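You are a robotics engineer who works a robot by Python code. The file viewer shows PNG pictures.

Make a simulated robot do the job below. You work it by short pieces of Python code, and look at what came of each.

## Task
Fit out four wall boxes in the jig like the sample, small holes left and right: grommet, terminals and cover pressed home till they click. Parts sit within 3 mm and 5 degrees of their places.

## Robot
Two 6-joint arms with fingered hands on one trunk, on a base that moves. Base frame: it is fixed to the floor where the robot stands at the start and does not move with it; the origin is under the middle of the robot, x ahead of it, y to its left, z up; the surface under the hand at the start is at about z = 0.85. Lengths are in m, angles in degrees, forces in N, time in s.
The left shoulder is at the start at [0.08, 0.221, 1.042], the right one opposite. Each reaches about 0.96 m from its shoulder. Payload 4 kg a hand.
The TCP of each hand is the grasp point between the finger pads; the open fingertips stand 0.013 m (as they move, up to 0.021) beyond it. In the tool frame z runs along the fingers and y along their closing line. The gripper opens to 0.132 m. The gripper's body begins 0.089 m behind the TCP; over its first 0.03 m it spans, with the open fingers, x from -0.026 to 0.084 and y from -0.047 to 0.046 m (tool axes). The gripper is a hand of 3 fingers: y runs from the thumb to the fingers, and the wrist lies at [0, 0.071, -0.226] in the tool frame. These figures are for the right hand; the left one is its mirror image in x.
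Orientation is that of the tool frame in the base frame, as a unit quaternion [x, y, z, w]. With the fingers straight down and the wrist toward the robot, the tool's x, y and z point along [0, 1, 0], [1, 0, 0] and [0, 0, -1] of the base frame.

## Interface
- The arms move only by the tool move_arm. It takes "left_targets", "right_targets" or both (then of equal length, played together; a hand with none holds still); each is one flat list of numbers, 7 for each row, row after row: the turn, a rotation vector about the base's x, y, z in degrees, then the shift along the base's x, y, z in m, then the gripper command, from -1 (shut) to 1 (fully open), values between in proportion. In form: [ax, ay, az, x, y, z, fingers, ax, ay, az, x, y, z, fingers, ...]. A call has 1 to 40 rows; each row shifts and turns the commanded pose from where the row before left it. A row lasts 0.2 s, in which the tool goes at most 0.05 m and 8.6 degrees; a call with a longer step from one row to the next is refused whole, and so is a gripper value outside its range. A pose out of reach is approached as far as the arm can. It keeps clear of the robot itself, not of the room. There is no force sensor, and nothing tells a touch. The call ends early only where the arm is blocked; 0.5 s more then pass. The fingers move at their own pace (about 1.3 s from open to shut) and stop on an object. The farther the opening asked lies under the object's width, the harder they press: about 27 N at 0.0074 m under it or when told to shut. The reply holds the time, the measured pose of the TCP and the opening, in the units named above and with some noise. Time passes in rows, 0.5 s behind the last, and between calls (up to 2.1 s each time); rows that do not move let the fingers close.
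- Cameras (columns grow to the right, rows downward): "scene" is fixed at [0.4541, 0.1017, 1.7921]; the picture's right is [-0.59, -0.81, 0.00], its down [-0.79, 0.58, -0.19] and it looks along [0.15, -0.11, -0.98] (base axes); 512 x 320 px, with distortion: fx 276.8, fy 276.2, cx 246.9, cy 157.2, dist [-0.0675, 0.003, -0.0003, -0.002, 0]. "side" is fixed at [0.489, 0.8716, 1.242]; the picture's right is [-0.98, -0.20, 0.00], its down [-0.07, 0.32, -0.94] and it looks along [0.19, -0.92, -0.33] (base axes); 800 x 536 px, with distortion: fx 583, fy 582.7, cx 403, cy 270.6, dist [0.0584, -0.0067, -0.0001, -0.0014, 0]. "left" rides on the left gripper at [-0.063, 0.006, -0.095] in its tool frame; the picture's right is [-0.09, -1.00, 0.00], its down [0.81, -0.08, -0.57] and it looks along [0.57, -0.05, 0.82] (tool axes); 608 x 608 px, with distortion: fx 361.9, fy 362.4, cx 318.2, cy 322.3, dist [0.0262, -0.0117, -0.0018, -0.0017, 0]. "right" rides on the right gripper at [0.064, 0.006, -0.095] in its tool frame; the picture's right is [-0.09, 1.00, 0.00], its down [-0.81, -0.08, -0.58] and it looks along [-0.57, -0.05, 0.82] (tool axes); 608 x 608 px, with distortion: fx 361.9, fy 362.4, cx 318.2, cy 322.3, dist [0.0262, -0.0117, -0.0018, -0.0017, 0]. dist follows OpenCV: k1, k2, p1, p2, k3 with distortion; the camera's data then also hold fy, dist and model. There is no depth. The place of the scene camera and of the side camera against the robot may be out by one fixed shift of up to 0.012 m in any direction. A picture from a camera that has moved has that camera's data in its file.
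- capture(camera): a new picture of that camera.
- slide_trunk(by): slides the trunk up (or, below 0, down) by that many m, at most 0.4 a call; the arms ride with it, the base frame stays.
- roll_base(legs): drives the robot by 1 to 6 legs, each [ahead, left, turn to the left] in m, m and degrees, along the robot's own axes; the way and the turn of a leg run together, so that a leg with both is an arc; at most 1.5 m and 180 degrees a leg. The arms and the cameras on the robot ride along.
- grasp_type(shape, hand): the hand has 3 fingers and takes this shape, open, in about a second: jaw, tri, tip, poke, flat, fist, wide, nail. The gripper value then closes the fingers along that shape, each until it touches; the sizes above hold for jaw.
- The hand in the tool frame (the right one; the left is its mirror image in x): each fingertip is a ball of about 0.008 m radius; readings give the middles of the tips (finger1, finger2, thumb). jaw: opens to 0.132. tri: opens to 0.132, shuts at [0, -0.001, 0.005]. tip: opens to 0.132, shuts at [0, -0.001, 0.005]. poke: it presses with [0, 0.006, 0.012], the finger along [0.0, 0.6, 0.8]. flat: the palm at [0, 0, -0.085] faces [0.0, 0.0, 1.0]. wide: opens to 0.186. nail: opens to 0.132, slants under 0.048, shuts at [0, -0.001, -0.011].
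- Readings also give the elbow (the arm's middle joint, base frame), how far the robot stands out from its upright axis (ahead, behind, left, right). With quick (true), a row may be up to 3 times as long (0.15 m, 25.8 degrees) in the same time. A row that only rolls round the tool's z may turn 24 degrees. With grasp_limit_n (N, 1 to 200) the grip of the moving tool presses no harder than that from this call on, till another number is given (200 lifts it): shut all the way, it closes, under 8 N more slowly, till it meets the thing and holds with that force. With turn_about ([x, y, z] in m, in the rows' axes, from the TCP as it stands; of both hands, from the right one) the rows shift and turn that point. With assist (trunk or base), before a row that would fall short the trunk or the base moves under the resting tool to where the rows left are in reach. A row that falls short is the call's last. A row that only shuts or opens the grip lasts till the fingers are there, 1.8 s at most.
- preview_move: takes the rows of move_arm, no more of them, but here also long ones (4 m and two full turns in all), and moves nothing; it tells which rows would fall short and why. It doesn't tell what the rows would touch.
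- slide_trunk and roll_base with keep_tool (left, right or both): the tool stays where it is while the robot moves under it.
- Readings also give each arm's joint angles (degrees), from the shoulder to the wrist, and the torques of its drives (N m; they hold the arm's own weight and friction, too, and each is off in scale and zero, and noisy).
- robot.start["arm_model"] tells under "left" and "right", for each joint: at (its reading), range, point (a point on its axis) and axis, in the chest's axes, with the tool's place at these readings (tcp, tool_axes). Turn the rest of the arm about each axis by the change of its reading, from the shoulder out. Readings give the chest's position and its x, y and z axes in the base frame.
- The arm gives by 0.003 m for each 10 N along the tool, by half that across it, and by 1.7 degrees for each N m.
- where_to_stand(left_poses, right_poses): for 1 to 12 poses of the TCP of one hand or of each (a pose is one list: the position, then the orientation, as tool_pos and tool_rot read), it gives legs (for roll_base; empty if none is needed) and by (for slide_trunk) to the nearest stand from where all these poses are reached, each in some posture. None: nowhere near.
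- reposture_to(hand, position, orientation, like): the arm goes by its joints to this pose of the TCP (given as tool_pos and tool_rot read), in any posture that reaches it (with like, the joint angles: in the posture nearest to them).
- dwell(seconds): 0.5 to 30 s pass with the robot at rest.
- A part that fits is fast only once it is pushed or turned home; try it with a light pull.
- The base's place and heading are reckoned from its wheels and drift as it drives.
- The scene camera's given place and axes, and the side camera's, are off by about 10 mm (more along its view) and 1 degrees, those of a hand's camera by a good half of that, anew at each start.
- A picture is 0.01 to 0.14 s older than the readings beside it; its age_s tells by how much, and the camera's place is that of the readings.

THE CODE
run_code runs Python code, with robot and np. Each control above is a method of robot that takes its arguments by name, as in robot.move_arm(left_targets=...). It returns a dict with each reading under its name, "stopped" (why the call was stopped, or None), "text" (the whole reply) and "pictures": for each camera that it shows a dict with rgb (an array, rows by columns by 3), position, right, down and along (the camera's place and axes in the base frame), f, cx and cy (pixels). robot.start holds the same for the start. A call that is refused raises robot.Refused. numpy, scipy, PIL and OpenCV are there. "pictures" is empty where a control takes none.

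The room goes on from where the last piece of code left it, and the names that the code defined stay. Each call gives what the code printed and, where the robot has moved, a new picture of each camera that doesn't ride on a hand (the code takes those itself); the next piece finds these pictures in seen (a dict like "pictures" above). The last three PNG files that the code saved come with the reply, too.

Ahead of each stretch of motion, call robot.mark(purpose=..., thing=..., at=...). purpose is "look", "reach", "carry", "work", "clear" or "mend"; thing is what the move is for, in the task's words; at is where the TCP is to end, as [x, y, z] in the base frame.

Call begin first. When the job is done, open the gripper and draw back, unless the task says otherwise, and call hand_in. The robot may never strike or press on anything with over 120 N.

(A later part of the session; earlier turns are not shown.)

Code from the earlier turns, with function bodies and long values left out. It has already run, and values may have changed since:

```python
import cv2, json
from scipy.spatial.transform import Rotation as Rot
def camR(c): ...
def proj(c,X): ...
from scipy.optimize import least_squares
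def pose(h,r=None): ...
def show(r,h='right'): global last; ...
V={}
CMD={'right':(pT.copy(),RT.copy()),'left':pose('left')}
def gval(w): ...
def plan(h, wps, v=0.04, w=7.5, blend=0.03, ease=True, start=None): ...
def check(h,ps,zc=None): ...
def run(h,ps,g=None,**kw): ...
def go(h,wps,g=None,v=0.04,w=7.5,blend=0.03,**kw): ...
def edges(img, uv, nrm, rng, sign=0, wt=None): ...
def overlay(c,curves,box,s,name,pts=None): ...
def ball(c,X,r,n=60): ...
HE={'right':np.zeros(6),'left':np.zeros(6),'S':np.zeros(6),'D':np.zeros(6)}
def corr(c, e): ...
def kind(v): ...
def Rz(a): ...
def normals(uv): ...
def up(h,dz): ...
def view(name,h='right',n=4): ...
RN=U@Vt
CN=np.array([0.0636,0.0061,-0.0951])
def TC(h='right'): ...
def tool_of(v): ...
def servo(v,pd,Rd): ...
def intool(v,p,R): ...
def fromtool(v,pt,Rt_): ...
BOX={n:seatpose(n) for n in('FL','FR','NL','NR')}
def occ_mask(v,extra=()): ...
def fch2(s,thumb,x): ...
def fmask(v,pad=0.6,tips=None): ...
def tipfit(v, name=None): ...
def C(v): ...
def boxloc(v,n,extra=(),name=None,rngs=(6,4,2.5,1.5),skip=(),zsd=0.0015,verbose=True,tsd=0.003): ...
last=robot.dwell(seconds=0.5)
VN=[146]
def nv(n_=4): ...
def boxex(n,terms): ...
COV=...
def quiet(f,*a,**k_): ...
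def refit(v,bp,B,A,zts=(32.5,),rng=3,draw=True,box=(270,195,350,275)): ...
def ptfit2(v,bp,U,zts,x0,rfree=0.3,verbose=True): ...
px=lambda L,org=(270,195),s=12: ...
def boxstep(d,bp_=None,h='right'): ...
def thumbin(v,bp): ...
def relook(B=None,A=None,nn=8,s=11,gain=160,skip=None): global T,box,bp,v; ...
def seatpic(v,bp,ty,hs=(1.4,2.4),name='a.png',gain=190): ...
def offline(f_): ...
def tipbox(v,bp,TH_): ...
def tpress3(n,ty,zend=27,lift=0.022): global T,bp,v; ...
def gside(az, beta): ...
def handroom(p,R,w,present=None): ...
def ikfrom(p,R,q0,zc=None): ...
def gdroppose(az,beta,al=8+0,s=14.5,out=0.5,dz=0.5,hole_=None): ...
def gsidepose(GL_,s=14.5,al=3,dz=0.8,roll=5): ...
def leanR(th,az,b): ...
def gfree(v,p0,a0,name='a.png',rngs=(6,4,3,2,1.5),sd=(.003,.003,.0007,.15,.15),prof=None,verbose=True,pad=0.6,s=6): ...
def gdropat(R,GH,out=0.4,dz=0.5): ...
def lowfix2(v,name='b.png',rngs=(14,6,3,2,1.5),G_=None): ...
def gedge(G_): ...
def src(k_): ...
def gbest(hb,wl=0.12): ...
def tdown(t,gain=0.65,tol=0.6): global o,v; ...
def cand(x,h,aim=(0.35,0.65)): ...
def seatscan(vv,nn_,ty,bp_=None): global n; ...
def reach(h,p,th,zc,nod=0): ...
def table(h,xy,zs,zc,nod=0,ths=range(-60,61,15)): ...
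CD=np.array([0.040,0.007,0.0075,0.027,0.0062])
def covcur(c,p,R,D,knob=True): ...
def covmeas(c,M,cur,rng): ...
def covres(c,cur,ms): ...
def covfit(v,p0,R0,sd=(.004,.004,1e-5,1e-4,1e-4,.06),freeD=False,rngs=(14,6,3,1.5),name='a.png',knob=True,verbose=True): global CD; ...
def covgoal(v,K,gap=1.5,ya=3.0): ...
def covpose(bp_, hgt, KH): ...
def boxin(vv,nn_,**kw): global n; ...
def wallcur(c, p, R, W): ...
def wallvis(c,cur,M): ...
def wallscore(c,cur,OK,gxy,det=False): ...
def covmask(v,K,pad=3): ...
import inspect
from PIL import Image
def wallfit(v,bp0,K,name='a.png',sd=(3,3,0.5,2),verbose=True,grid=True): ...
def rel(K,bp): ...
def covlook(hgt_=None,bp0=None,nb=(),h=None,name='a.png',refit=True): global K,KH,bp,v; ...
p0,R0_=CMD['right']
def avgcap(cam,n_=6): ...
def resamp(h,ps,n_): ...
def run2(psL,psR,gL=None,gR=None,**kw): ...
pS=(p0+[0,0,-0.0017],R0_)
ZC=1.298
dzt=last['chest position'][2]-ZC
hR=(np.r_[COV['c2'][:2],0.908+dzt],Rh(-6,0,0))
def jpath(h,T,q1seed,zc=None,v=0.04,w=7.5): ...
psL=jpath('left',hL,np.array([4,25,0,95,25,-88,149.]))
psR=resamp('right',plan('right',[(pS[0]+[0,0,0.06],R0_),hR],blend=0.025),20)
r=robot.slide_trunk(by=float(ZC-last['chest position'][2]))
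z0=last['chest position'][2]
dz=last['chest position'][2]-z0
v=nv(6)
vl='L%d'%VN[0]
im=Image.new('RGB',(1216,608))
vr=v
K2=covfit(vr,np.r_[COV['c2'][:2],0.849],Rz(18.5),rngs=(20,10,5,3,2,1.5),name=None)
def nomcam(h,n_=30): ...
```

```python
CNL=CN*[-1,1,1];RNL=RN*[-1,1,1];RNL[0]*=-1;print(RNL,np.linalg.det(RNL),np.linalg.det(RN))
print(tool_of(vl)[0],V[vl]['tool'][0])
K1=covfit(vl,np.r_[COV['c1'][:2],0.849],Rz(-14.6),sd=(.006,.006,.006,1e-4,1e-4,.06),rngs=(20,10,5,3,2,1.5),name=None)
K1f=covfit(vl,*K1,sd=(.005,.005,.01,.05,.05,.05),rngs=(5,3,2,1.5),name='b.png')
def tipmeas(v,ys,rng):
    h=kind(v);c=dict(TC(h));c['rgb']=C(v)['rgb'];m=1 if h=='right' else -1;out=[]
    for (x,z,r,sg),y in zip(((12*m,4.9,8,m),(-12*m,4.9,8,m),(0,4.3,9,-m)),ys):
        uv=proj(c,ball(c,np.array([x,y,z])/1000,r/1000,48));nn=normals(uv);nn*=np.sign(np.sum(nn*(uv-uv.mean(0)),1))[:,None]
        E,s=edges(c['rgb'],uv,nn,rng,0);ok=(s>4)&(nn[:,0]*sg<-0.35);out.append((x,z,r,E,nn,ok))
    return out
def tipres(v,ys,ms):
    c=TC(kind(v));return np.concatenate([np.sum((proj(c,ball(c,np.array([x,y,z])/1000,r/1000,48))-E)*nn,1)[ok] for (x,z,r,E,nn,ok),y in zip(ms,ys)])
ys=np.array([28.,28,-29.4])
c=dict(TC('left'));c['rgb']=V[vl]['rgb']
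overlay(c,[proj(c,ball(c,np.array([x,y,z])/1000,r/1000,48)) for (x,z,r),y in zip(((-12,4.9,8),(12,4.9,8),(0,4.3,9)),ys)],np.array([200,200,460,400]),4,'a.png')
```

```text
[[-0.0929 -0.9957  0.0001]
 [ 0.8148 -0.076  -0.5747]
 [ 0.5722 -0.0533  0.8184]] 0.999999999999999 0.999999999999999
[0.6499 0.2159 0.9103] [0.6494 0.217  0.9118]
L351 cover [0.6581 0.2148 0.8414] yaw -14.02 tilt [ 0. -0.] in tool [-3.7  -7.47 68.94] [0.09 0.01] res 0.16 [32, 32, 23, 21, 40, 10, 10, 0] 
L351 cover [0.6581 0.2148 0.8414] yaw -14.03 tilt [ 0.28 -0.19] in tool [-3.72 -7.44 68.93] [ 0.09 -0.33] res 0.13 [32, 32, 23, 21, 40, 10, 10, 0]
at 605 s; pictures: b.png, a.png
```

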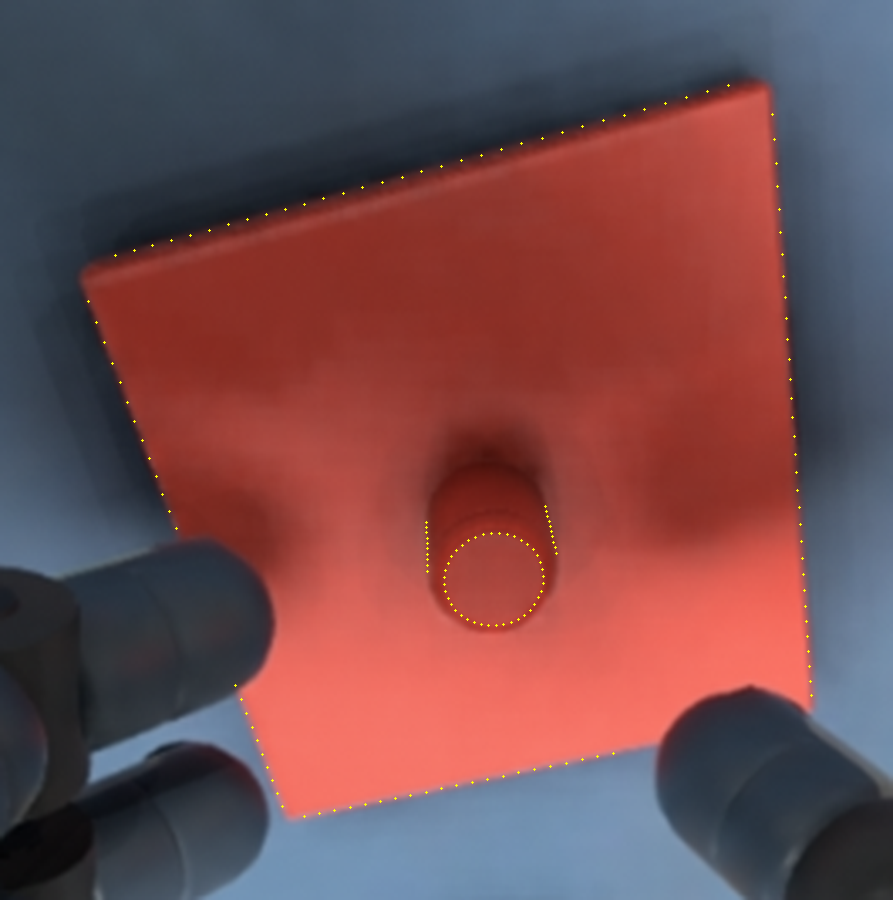

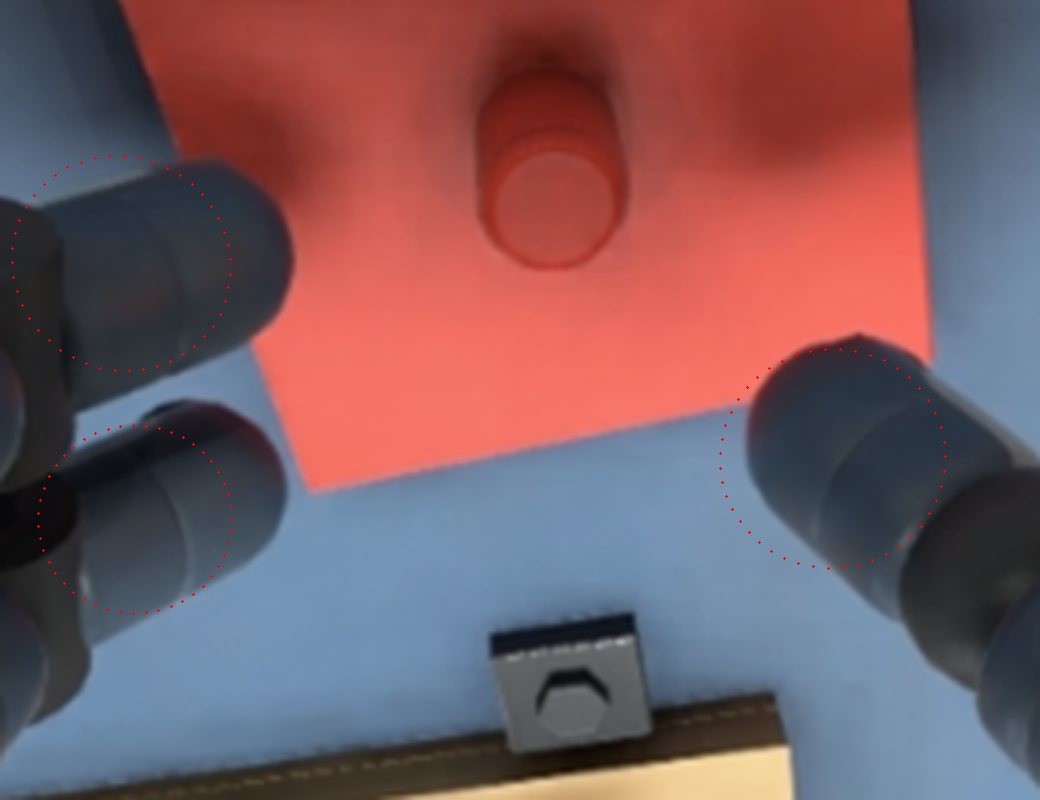

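```python
def tipmeas(v,ys,rng):
    h=kind(v);c=dict(TC(h));c['rgb']=C(v)['rgb'];m=1 if h=='right' else -1;out=[]
    for (x,z,r,sg),y in zip(((12*m,4.3,8,m),(-12*m,5.6,8,m),(0,4.45,9,-m)),ys):
        uv=proj(c,ball(c,np.array([x,y,z])/1000,r/1000,48));nn=normals(uv);nn*=np.sign(np.sum(nn*(uv-uv.mean(0)),1))[:,None]
        E,s=edges(c['rgb'],uv,nn,rng,0);ok=(s>4)&(nn[:,0]*sg<-0.35);out.append((x,z,r,E,nn,ok))
    return out
ys0=np.array([27.95,27.95,-29.2]);x=np.zeros(15);x[:6]=[-0.0035,0,-0.007,0,0,0]
Kc=(np.array([0.654,0.217,0.849]),Rz(-14))
S_=np.r_[[.005]*3,[.01]*3,[.01,.01,.001,.005,.005,.05],[.4]*3]
def setx(y):
    HE['left']=y[:6].copy();return (Kc[0]+y[6:9],Rot.from_rotvec(y[9:12]).as_matrix()@Kc[1]),ys0+y[12:]
for rng in (10,6,4,2.5,1.5,1.5):
    Kk,yy=setx(x);mt=tipmeas(vl,yy,min(rng,6));mc=covmeas(C(vl),fmask(vl,1.2),covcur(C(vl),*Kk,CD,rng<5),rng)
    def f(y):
        Kk,yy=setx(y);c=C(vl);return np.r_[tipres(vl,yy,mt)*0.5,covres(c,covcur(c,*Kk,CD,rng<5),mc),0.3*y/S_]
    rr=least_squares(f,x,loss='cauchy',f_scale=0.4 if rng<4 else 1.5,x_scale=S_);x=rr.x
Kk,yy=setx(x);print('HE',HE['left'],'cover',Kk[0],np.degrees(x[9:12]),'tips',yy,'res',np.median(np.abs(tipres(vl,yy,mt))))
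c=dict(TC('left'));c['rgb']=V[vl]['rgb']
overlay(c,[proj(c,ball(c,np.array([x_,y,z])/1000,r/1000,48)) for (x_,z,r),y in zip(((-12,4.3,8),(12,5.6,8),(0,4.45,9)),yy)],np.array([200,200,460,400]),4,'a.png')
M=fmask(vl,0.3);im=V[vl]['rgb'].copy();im[(M>0)&(cv2.erode(M,np.ones((3,3),np.uint8))==0)]=[255,255,0];Image.fromarray(im.astype(np.uint8)).resize((1000,1000)).save('b.png')
K1=covfit(vl,*Kk,sd=(.005,.005,.01,.05,.05,.05),rngs=(3,2,1.5),name=None)
boxin(vl,'FL');print(tool_of(vl)[0]-CMD['left'][0])
```

```text
HE [-0.0045  0.0018 -0.0079 -0.0006  0.007  -0.0058] cover [0.6563 0.2192 0.8489] [0.0857 0.1679 0.4744] tips [ 27.9874  28.0276 -29.3414] res 0.13315526678491107
L351 cover [0.6563 0.2192 0.8489] yaw -13.53 tilt [ 0.19 -0.1 ] in tool [-6.41 -3.58 61.34] [ 0.07 -0.2 ] res 0.13 [32, 32, 20, 22, 40, 10, 10, 0] 
L351 FL box moved (box axes) [ 1.21 -0.43  0.53] yaw 0.26 tilt [ 0.18 -0.04] score 3800
[-0.0015 -0.0029 -0.0024]
at 605 s; pictures: a.png, b.png
```

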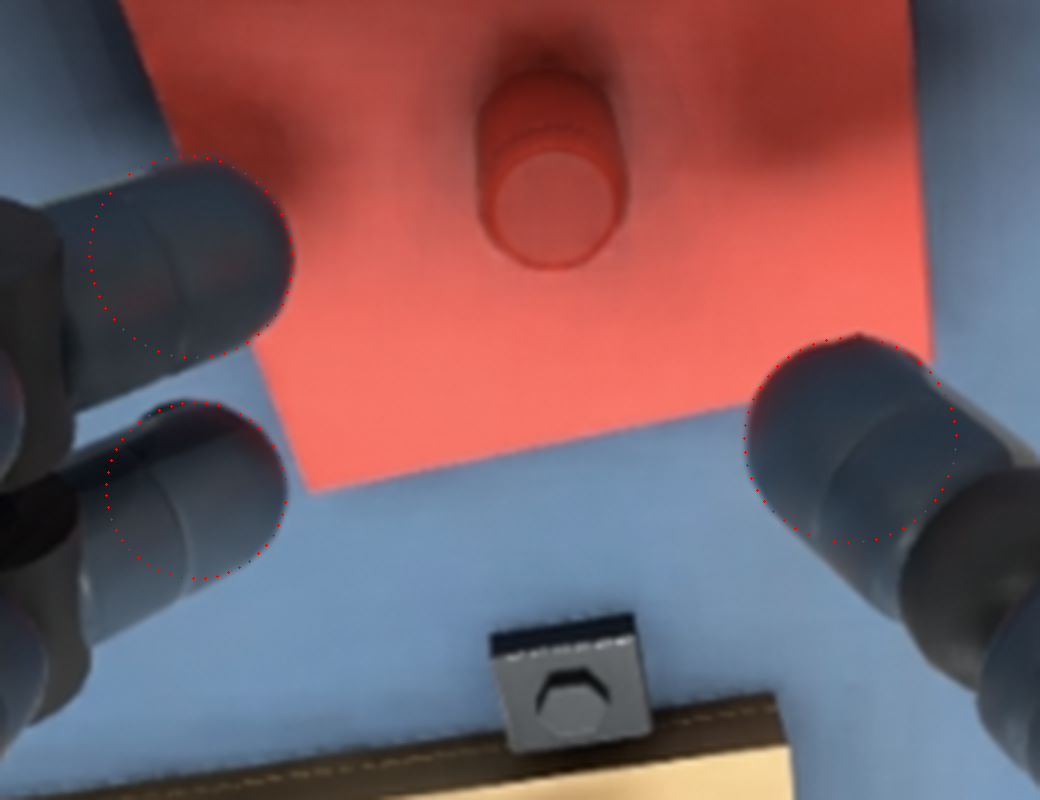

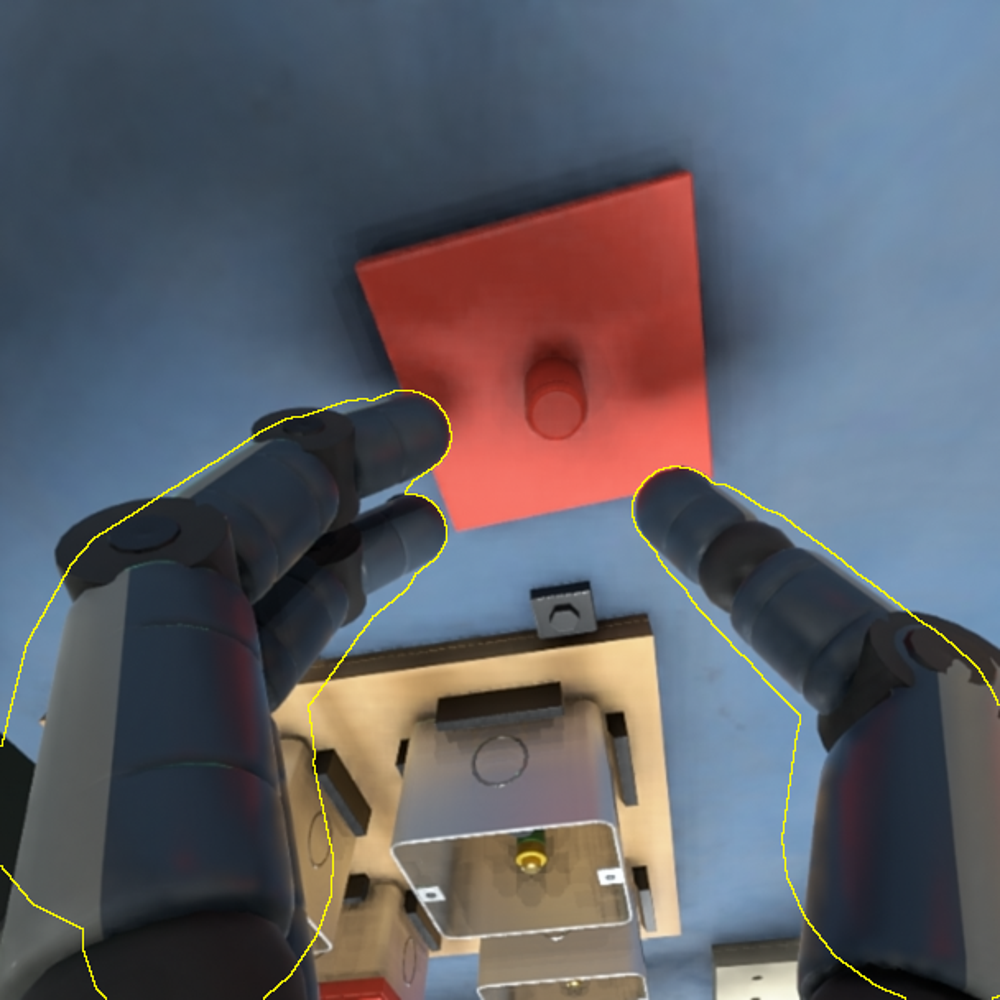

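```python
def lv(n_=6):
    v='L%d'%VN[0];VN[0]+=1;view(v,'left',n_);return v
dR=covgoal(vr,K2);dL=covgoal(vl,K1);print(dR,dL)
TR=(CMD['right'][0]+dR,CMD['right'][1]);TL=(CMD['left'][0]+dL,CMD['left'][1])
psR=plan('right',[(CMD['right'][0]+dR*[1,1,0.4],TR[1]),TR],v=0.014,blend=0.004);psL=plan('left',[(CMD['left'][0]+dL*[1,1,0.4],TL[1]),TL],v=0.014,blend=0.004)
n_=max(len(psR),len(psL));psR=resamp('right',psR,n_);psL=resamp('left',psL,n_)
assert max(check('right',psR),check('left',psL))<1e-3
robot.mark(purpose='reach',thing='cover',at=TR[0].tolist())
run2(psL,psR,gL=gval(0.036))
vr=nv(6);vl=lv()
K2=covfit(vr,*K2,sd=(.003,.003,.003,.01,.01,.03),rngs=(8,5,3,1.5),name='a.png');K1=covfit(vl,*K1,sd=(.003,.003,.003,.01,.01,.03),rngs=(8,5,3,1.5),name='b.png')
print(covgoal(vr,K2)*1000,covgoal(vl,K1)*1000)
```

```text
[ 0.0067  0.0033 -0.0359] [ 0.0089  0.0017 -0.0385]
ik err 0.0000 min [ -10.   50.   46.  -12.  -64. -163.] max [  -9.   51.   52.  -11.  -59. -162.]
ik err 0.0000 min [  4.  26.  91.  23. -88. 147.] max [  4.  27.  94.  23. -84. 149.]
stopped: None | t 606.8 | left [0.6573, 0.2195, 0.8738] [-0.475, 0.88, 0.0, -0.001] open 0.0357 q [4.0, 25.6, 0.0, 91.8, 23.0, -84.1, 147.3] chest [0.0041, -0.0, 1.2988]
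   meas-cmd mm [-3.  -1.  -0.4] deg [-0.05  0.1  -0.28]
stopped: None | t 606.8 | right [0.8015, -0.1235, 0.873] [-0.669, 0.743, 0.0, -0.002] open 0.0359 q [-9.1, 50.7, 0.0, 47.4, -11.3, -59.5, -162.6] chest [0.0041, -0.0, 1.2988]
   meas-cmd mm [ 0.9 -4.3  0.2] deg [-0.15  0.17 -0.  ]
v352 cover [ 0.7985 -0.1248  0.8497] yaw 19.77 tilt [0.16 0.33] in tool [-0.32  3.03 22.59] [-0.2   0.08] res 0.11 [21, 18, 17, 32, 40, 5, 10, 13] 
L353 cover [0.6576 0.2205 0.8499] yaw -13.57 tilt [ 0.14 -0.13] in tool [-0.63  2.67 22.98] [ 0.09 -0.2 ] res 0.07 [21, 32, 10, 27, 34, 8, 10, 0] 
[-0.0832  0.2751  0.2733] [ 0.6146  0.3301 -0.1216]
at 607 s; pictures: scene, side, a.png, b.png
```

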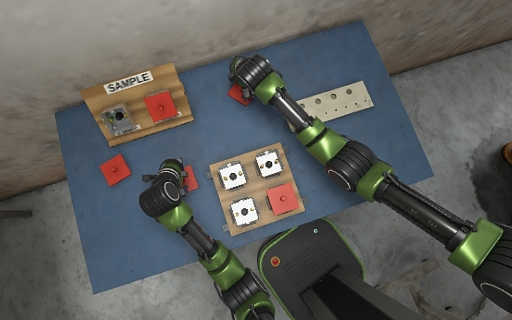

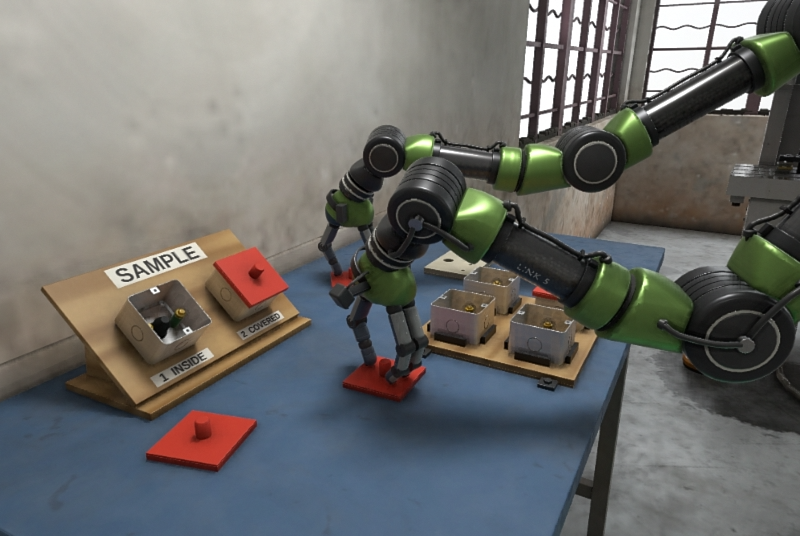

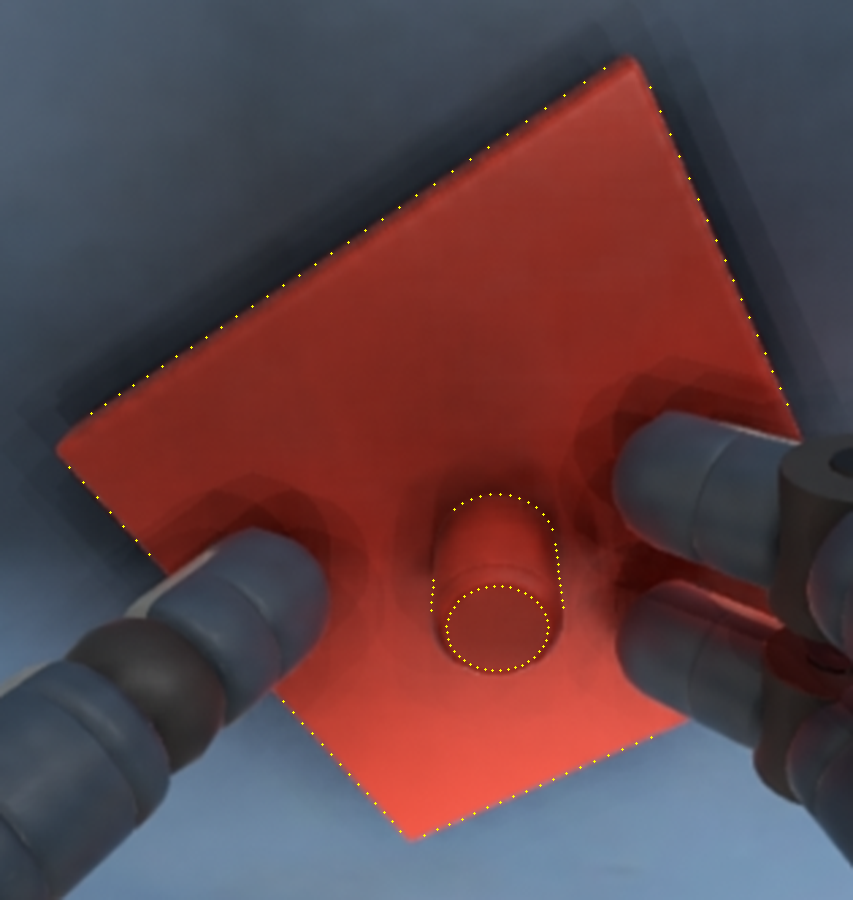

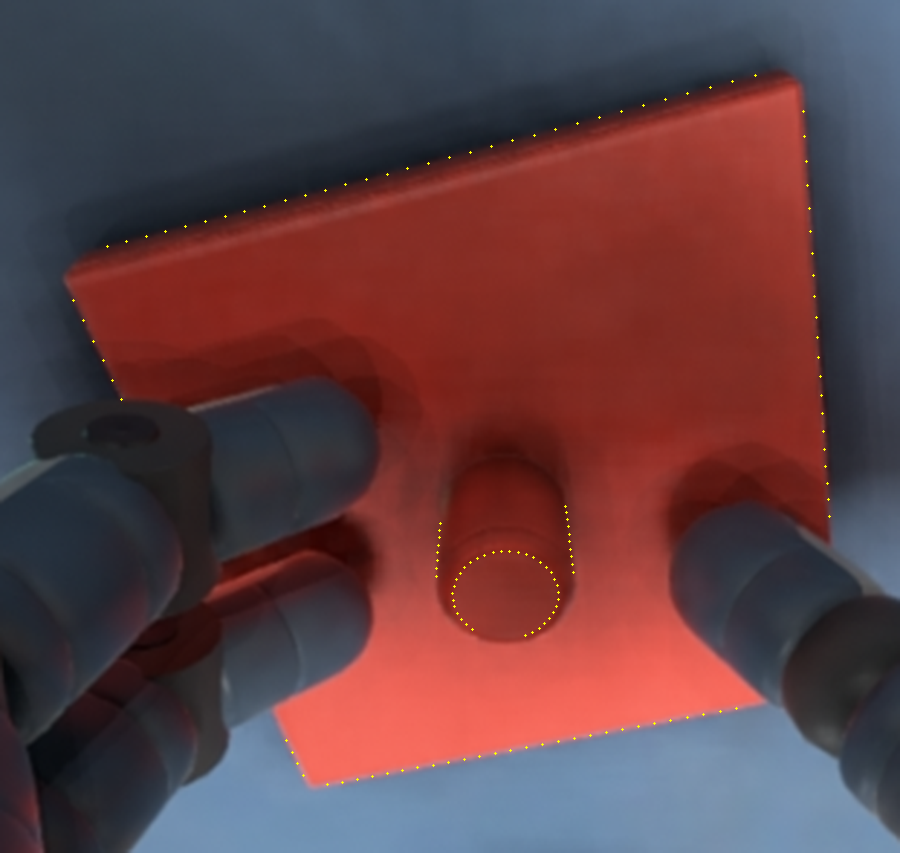

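```python
robot.mark(purpose='reach',thing='cover',at=CMD['right'][0].tolist())
run2([CMD['left']]*3,[CMD['right']]*3,gL=-1,gR=-1,grasp_limit_n=12)
vr=nv(6);vl=lv()
K2=covfit(vr,*K2,sd=(.003,.003,.002,.03,.03,.06),rngs=(10,5,3,1.5),name='a.png');K1=covfit(vl,*K1,sd=(.003,.003,.002,.03,.03,.06),rngs=(10,5,3,1.5),name='b.png')
KHR=intool(vr,*K2);KHL=intool(vl,*K1)
```

```text
stopped: None | t 609.9 | left [0.6586, 0.2173, 0.873] [-0.475, 0.88, 0.0, -0.002] open 0.0067 q [3.9, 25.5, 0.0, 92.0, 23.0, -84.1, 147.4] chest [0.0044, -0.0001, 1.2987]
   meas-cmd mm [-1.7 -3.2 -1.2] deg [-0.11  0.2  -0.28]
stopped: None | t 609.9 | right [0.8033, -0.1238, 0.872] [-0.669, 0.743, 0.0, -0.002] open 0.0106 q [-9.2, 50.6, 0.0, 47.3, -11.4, -59.5, -162.5] chest [0.0044, -0.0001, 1.2987]
   meas-cmd mm [ 2.7 -4.6 -0.8] deg [-0.15  0.17 -0.  ]
v354 cover [ 0.7938 -0.1241  0.8486] yaw 19.95 tilt [-0.02  0.4 ] in tool [-0.34  7.6  21.44] [-0.12  0.27] res 0.07 [16, 13, 20, 32, 18, 0, 0, 5] 
L355 cover [0.656  0.2206 0.8506] yaw -13.03 tilt [-0.28  0.09] in tool [-0.89  3.52 22.21] [0.19 0.38] res 0.05 [25, 32, 8, 18, 14, 0, 0, 5]
at 610 s; pictures: scene, side, a.png, b.png
```

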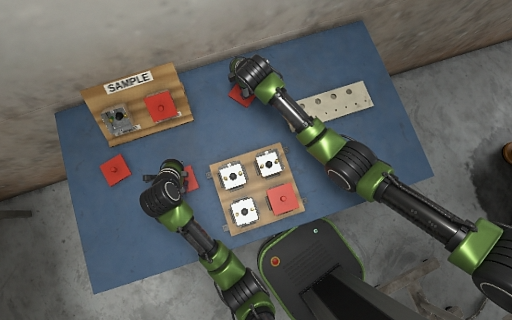

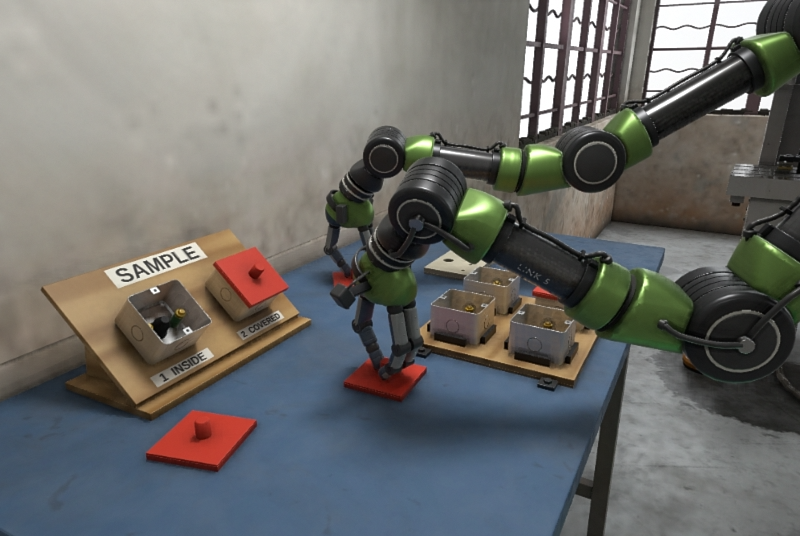

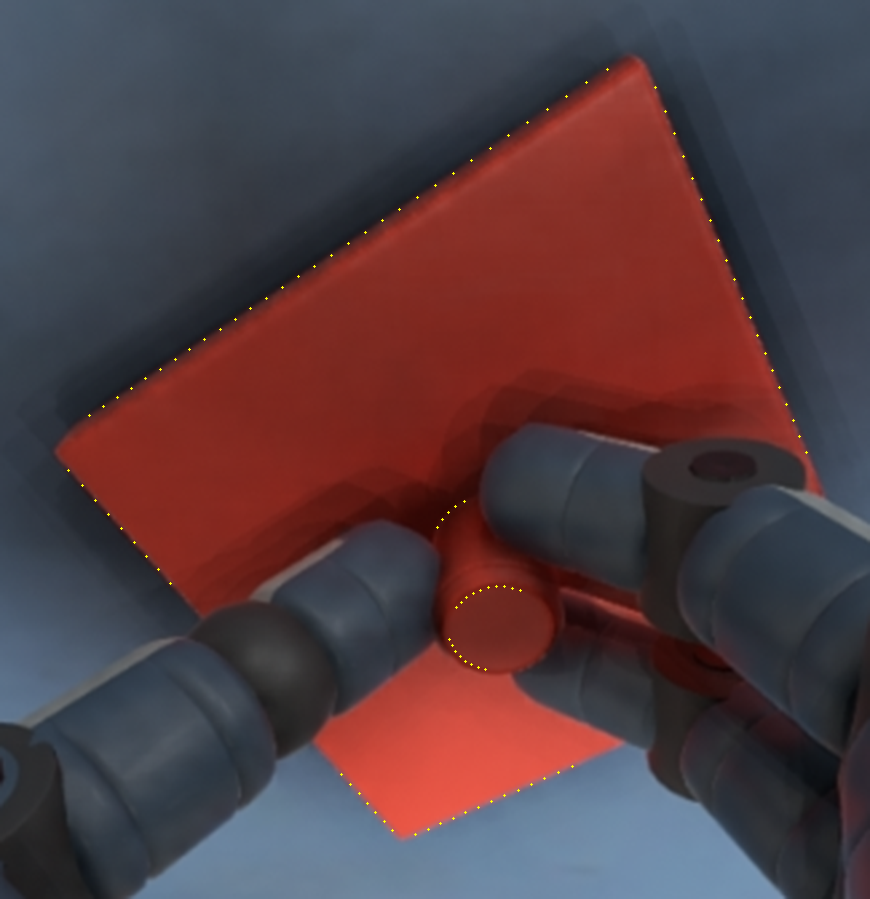

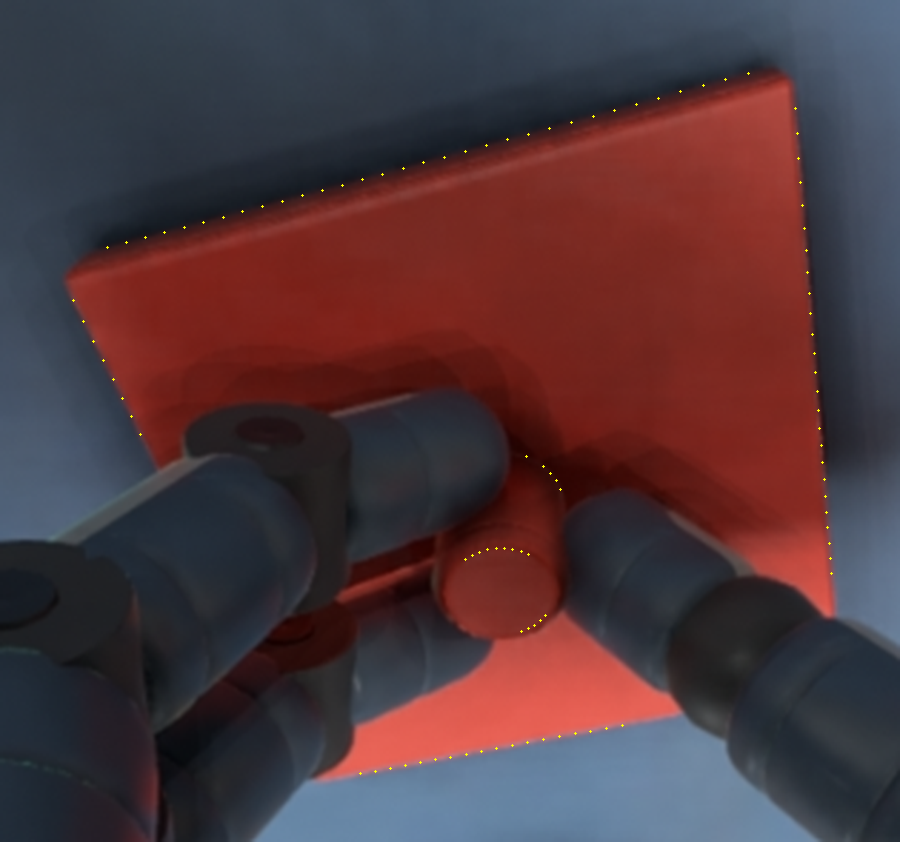

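```python
H_='right';n='FR';KH=KHR
T=covpose(BOX['FR'],20,KH);T=(T[0]+[-0.0006,0.003,0.0005],T[1]);print(T[0],np.degrees(np.arctan2(-T[1][1,1],-T[1][0,1])))
p_,R_=CMD['right']
ps=[up('right',0.004),up('right',0.014)]
ps+=plan('right',[(p_+[-0.02,0.005,0.10],R_),(T[0]+[0.025,-0.008,0.02],T[1]),T],start=ps[-1],blend=0.035,v=0.035)
print(len(ps));assert check('right',ps)<1e-3
for q,_ in ps: print(q.round(3),end=' ')
robot.mark(purpose='carry',thing='cover',at=T[0].tolist())
run('right',ps)
v=nv(6)
K=covfit(v,*fromtool(v,*KH),sd=(.004,.004,.002,.04,.04,.06),rngs=(16,10,6,3,1.5),name='b.png');KH=intool(v,*K)
Image.fromarray(C(v)['rgb'].astype(np.uint8)).resize((1000,1000)).save('a.png')
```

```text
[ 0.5392 -0.0457  0.9532] -42.591054741208644
13
ik err 0.0000 min [ -29.   24.   47.  -41. -112. -164.] max [ -10.   51.  109.  -11.  -60. -132.]
[ 0.801 -0.119  0.877] [ 0.801 -0.119  0.887] [ 0.796 -0.118  0.907] [ 0.788 -0.116  0.94 ] [ 0.772 -0.112  0.964] [ 0.746 -0.104  0.973] [ 0.712 -0.095  0.973] [ 0.679 -0.086  0.973] [ 0.646 -0.076  0.973] [ 0.612 -0.067  0.973] [ 0.58  -0.058  0.971] [ 0.55  -0.049  0.962] [ 0.539 -0.046  0.953] stopped: None | t 613.2 | right [0.5411, -0.0498, 0.9521] [-0.402, 0.916, 0.002, 0.001] open 0.0105 q [-28.3, 23.8, 0.0, 109.8, -40.7, -111.9, -132.2] chest [0.0031, -0.0001, 1.2991]
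   meas-cmd mm [ 1.9 -4.1 -1.1] deg [-0.02 -0.14 -0.02] tq [-0.55, 15.08, -0.89, 5.58, -0.39, 0.26, -0.02]
v356 cover [ 0.5348 -0.0449  0.9295] yaw -15.81 tilt [-0.97  0.96] in tool [-0.39  7.17 21.59] [-0.25  1.54] res 0.12 [17, 13, 20, 32, 21, 0, 0, 4]
at 613 s; pictures: scene, side, b.png, a.png
```

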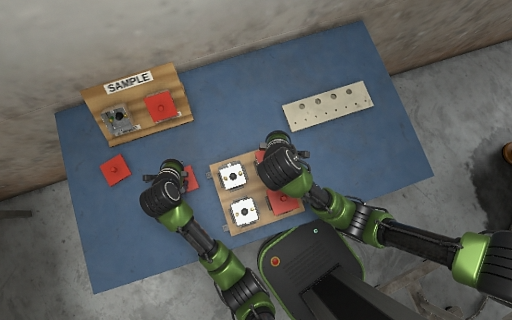

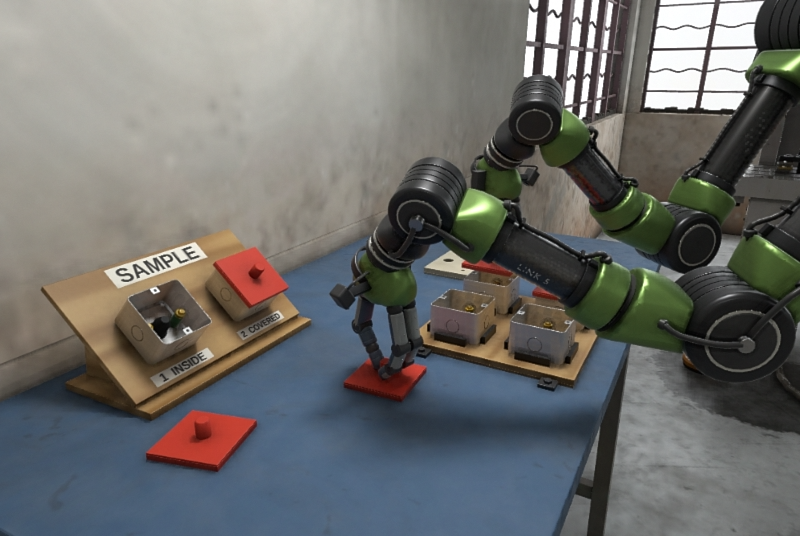

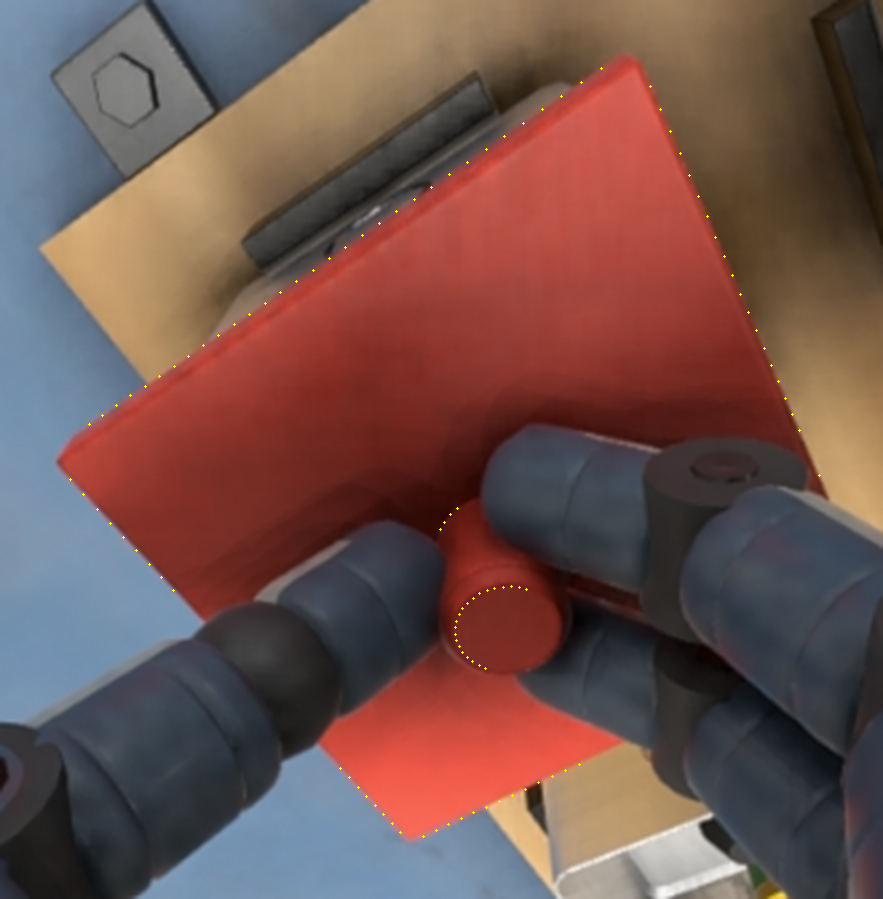

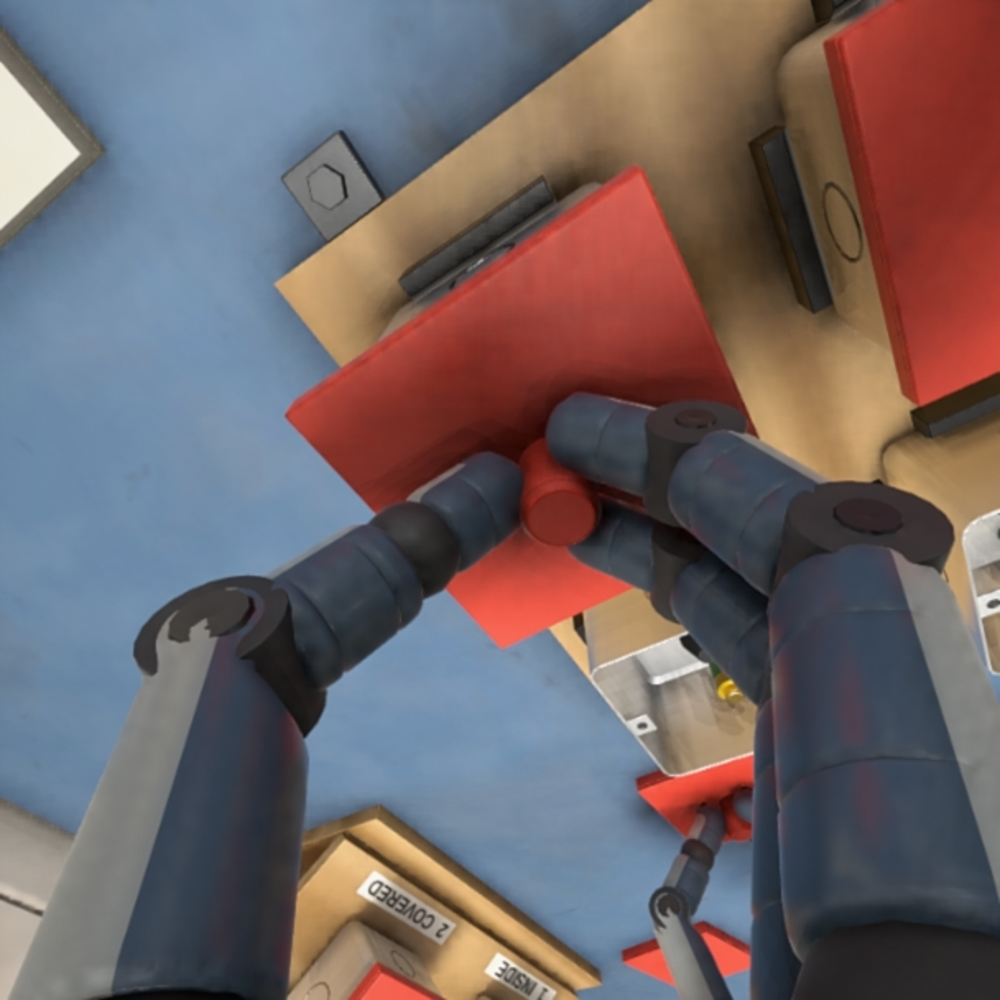

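```python
bFL=boxin(v,'FL',name='c.png');d=bFL[0]-BOX['FL'][0]
KNR=covfit(v,BOX['NR'][0]+[0,0,0.0427],BOX['NR'][1],sd=(.003,.003,.003,.003,.003,.02),rngs=(8,5,3,1.5),name=None,knob=False);print(BOX['NR'][1].T@(KNR[0]-BOX['NR'][0])*1000)
bp=wallfit(v,(BOX[n][0]+[0,0,d[2]],BOX[n][1]),K,'a.png',sd=(3,3,0.05,0.7));rel(K,bp)
_cm=covmask
covmask=lambda v_,K_,pad=1:_cm(v_,K_,1)
bp=wallfit(v,(BOX[n][0]+[0,0,d[2]],BOX[n][1]),K,'a.png',sd=(3,3,0.05,0.7));rel(K,bp)
b3=wallfit(v,BOX['NR'],KNR,'b.png',sd=(3,3,2,2))
```

```text
v356 FL box moved (box axes) [ 0.64 -1.48 -0.64] yaw -0.15 tilt [-0.   -0.01] score 1925
v356 cover [ 0.4205 -0.0062  0.9053] yaw -17.63 tilt [0. 0.] in tool [ 48.41 117.43  46.03] [-0.2   0.18] res 0.04 [32, 5, 0, 2] 
[ 0.1857  1.9931 42.9409]
v356 wall fit [ 0.37  1.04 -0.   -0.2 ] {'ring': np.float32(40.0), 'foot': np.float64(27.1), 'corner': np.float64(14.4)} [([0.4, 1.0, 0.0, -0.2], np.float64(-81.4)), ([0.4, 1.0, 0.0, -0.2], np.float64(-81.4)), ([0.4, 1.0, 0.0, -0.2], np.float64(-81.4))]
cover vs box [ 0.48 -2.53 18.84] yaw 1.04 tilt [-1.2   0.64]
v356 wall fit [ 0.46  1.01  0.   -0.15] {'ring': np.float32(58.7), 'foot': np.float64(27.0), 'corner': np.float64(19.3)} [([0.5, 1.0, -0.0, -0.2], np.float64(-105.0)), ([0.6, 1.0, 0.0, -0.1], np.float64(-105.0)), ([0.5, 1.0, -0.0, -0.1], np.float64(-105.0))]
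cover vs box [ 0.39 -2.5  18.84] yaw 0.99 tilt [-1.2   0.64]
v356 wall fit [ 0.48  2.02 -0.1  -0.23] {'ring': np.float32(106.9), 'foot': np.float64(34.3), 'corner': np.float64(10.3)} [([0.5, 2.0, -0.1, -0.2], np.float64(-151.3)), ([0.5, 2.0, -0.1, -0.2], np.float64(-151.3)), ([0.5, 2.0, -0.1, -0.2], np.float64(-151.3))]
at 613 s; pictures: c.png, a.png, b.png
```

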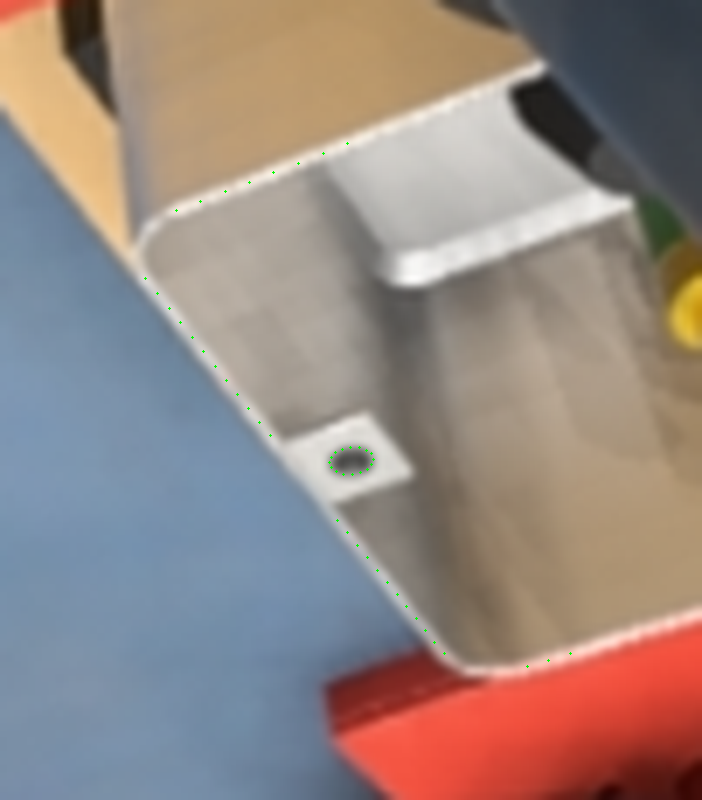

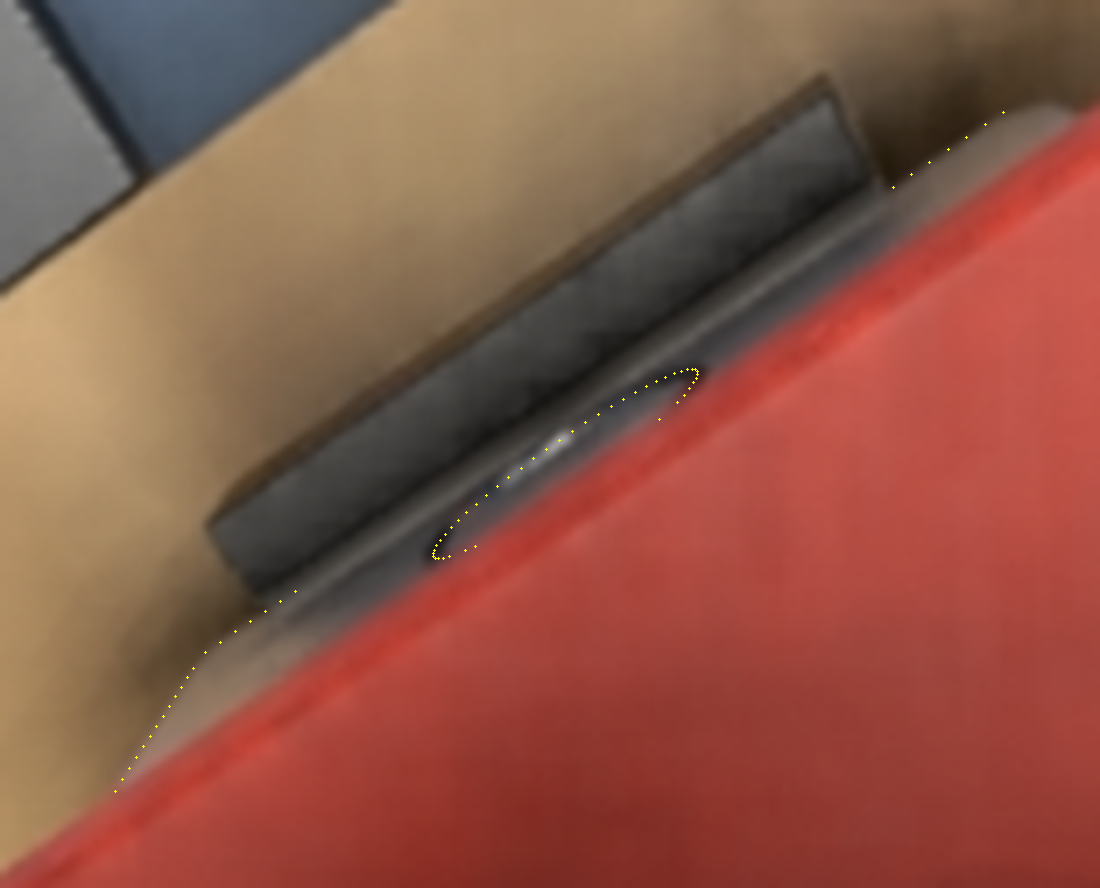

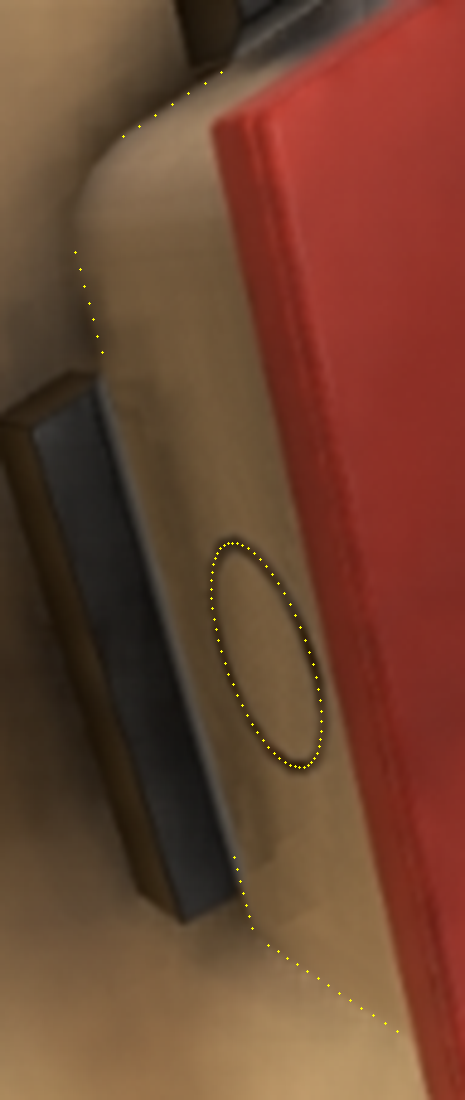

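```python
def covlook(nb=(),nc=(),name='a.png',ysd=0.7):
    global K,KH,bp,v
    v=nv(6) if H_=='right' else lv(6)
    K=covfit(v,*fromtool(v,*KH),sd=(.002,.002,.002,.03,.03,.03),rngs=(8,5,3,1.5),name='b.png');KH=intool(v,*K)
    dz=[boxin(v,q)[0][2]-BOX[q][0][2] for q in nb]
    for q in nc:
        Kq=covfit(v,BOX[q][0]+[0,0,0.0429],BOX[q][1],sd=(.003,.003,.003,.003,.003,.02),rngs=(8,5,3,1.5),name=None,knob=False);dz.append(Kq[0][2]-BOX[q][0][2]-0.0429)
    print('dz',np.round(np.array(dz)*1000,2))
    bp=wallfit(v,(BOX[n][0]+[0,0,np.mean(dz)],BOX[n][1]),K,name,sd=(3,3,0.05,ysd));return rel(K,bp)
T=servo(v,*covpose(bp,3.5,KH));print(T[0]-CMD['right'][0])
robot.mark(purpose='carry',thing='cover',at=T[0].tolist())
go('right',[T],v=0.01)
covlook(nb=('FL',),nc=('NR',))
```

```text
[ 0.0006  0.0021 -0.0155]
ik err 0.0000 min [ -28.   23.  107.  -40. -112. -131.] max [ -28.   24.  108.  -39. -111. -129.]
stopped: None | t 614.2 | right [0.5416, -0.0472, 0.9373] [-0.396, 0.918, 0.013, -0.009] open 0.0105 q [-27.8, 23.4, 0.0, 107.7, -39.2, -111.4, -130.1] chest [0.0031, -0.0, 1.2991]
   meas-cmd mm [ 1.8 -3.6 -0.4] deg [-0.28  0.47  0.25] tq [0.15, 13.35, -1.12, 5.79, -0.24, 0.46, 0.07]
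v357 cover [ 0.5369 -0.0439  0.9137] yaw -16.74 tilt [0.32 0.25] in tool [-0.38  7.18 21.62] [-0.29  1.6 ] res 0.13 [17, 13, 18, 32, 21, 0, 0, 4] 
v357 FL box moved (box axes) [ 2.13 -2.25 -1.54] yaw -0.34 tilt [-0.01 -0.02] score 1899
v357 cover [ 0.4217 -0.0079  0.9051] yaw -17.69 tilt [-0.  0.] in tool [ 52.8  115.22  33.53] [0.12 1.67] res 0.06 [32, 2, 0, 0] 
dz [-1.54 -0.16]
v357 wall fit [ 1.64  0.07  0.   -0.17] {'ring': np.float32(59.4), 'foot': np.float64(25.6), 'corner': np.float64(17.7)} [([1.6, 0.1, -0.0, -0.2], np.float64(-102.6)), ([1.6, 0.1, 0.0, -0.2], np.float64(-102.6)), ([1.6, 0.1, 0.0, -0.2], np.float64(-102.6))]
cover vs box [0.98 0.02 3.24] yaw 0.08 tilt [0.24 0.33]
at 614 s; pictures: scene, side, b.png, a.png
```

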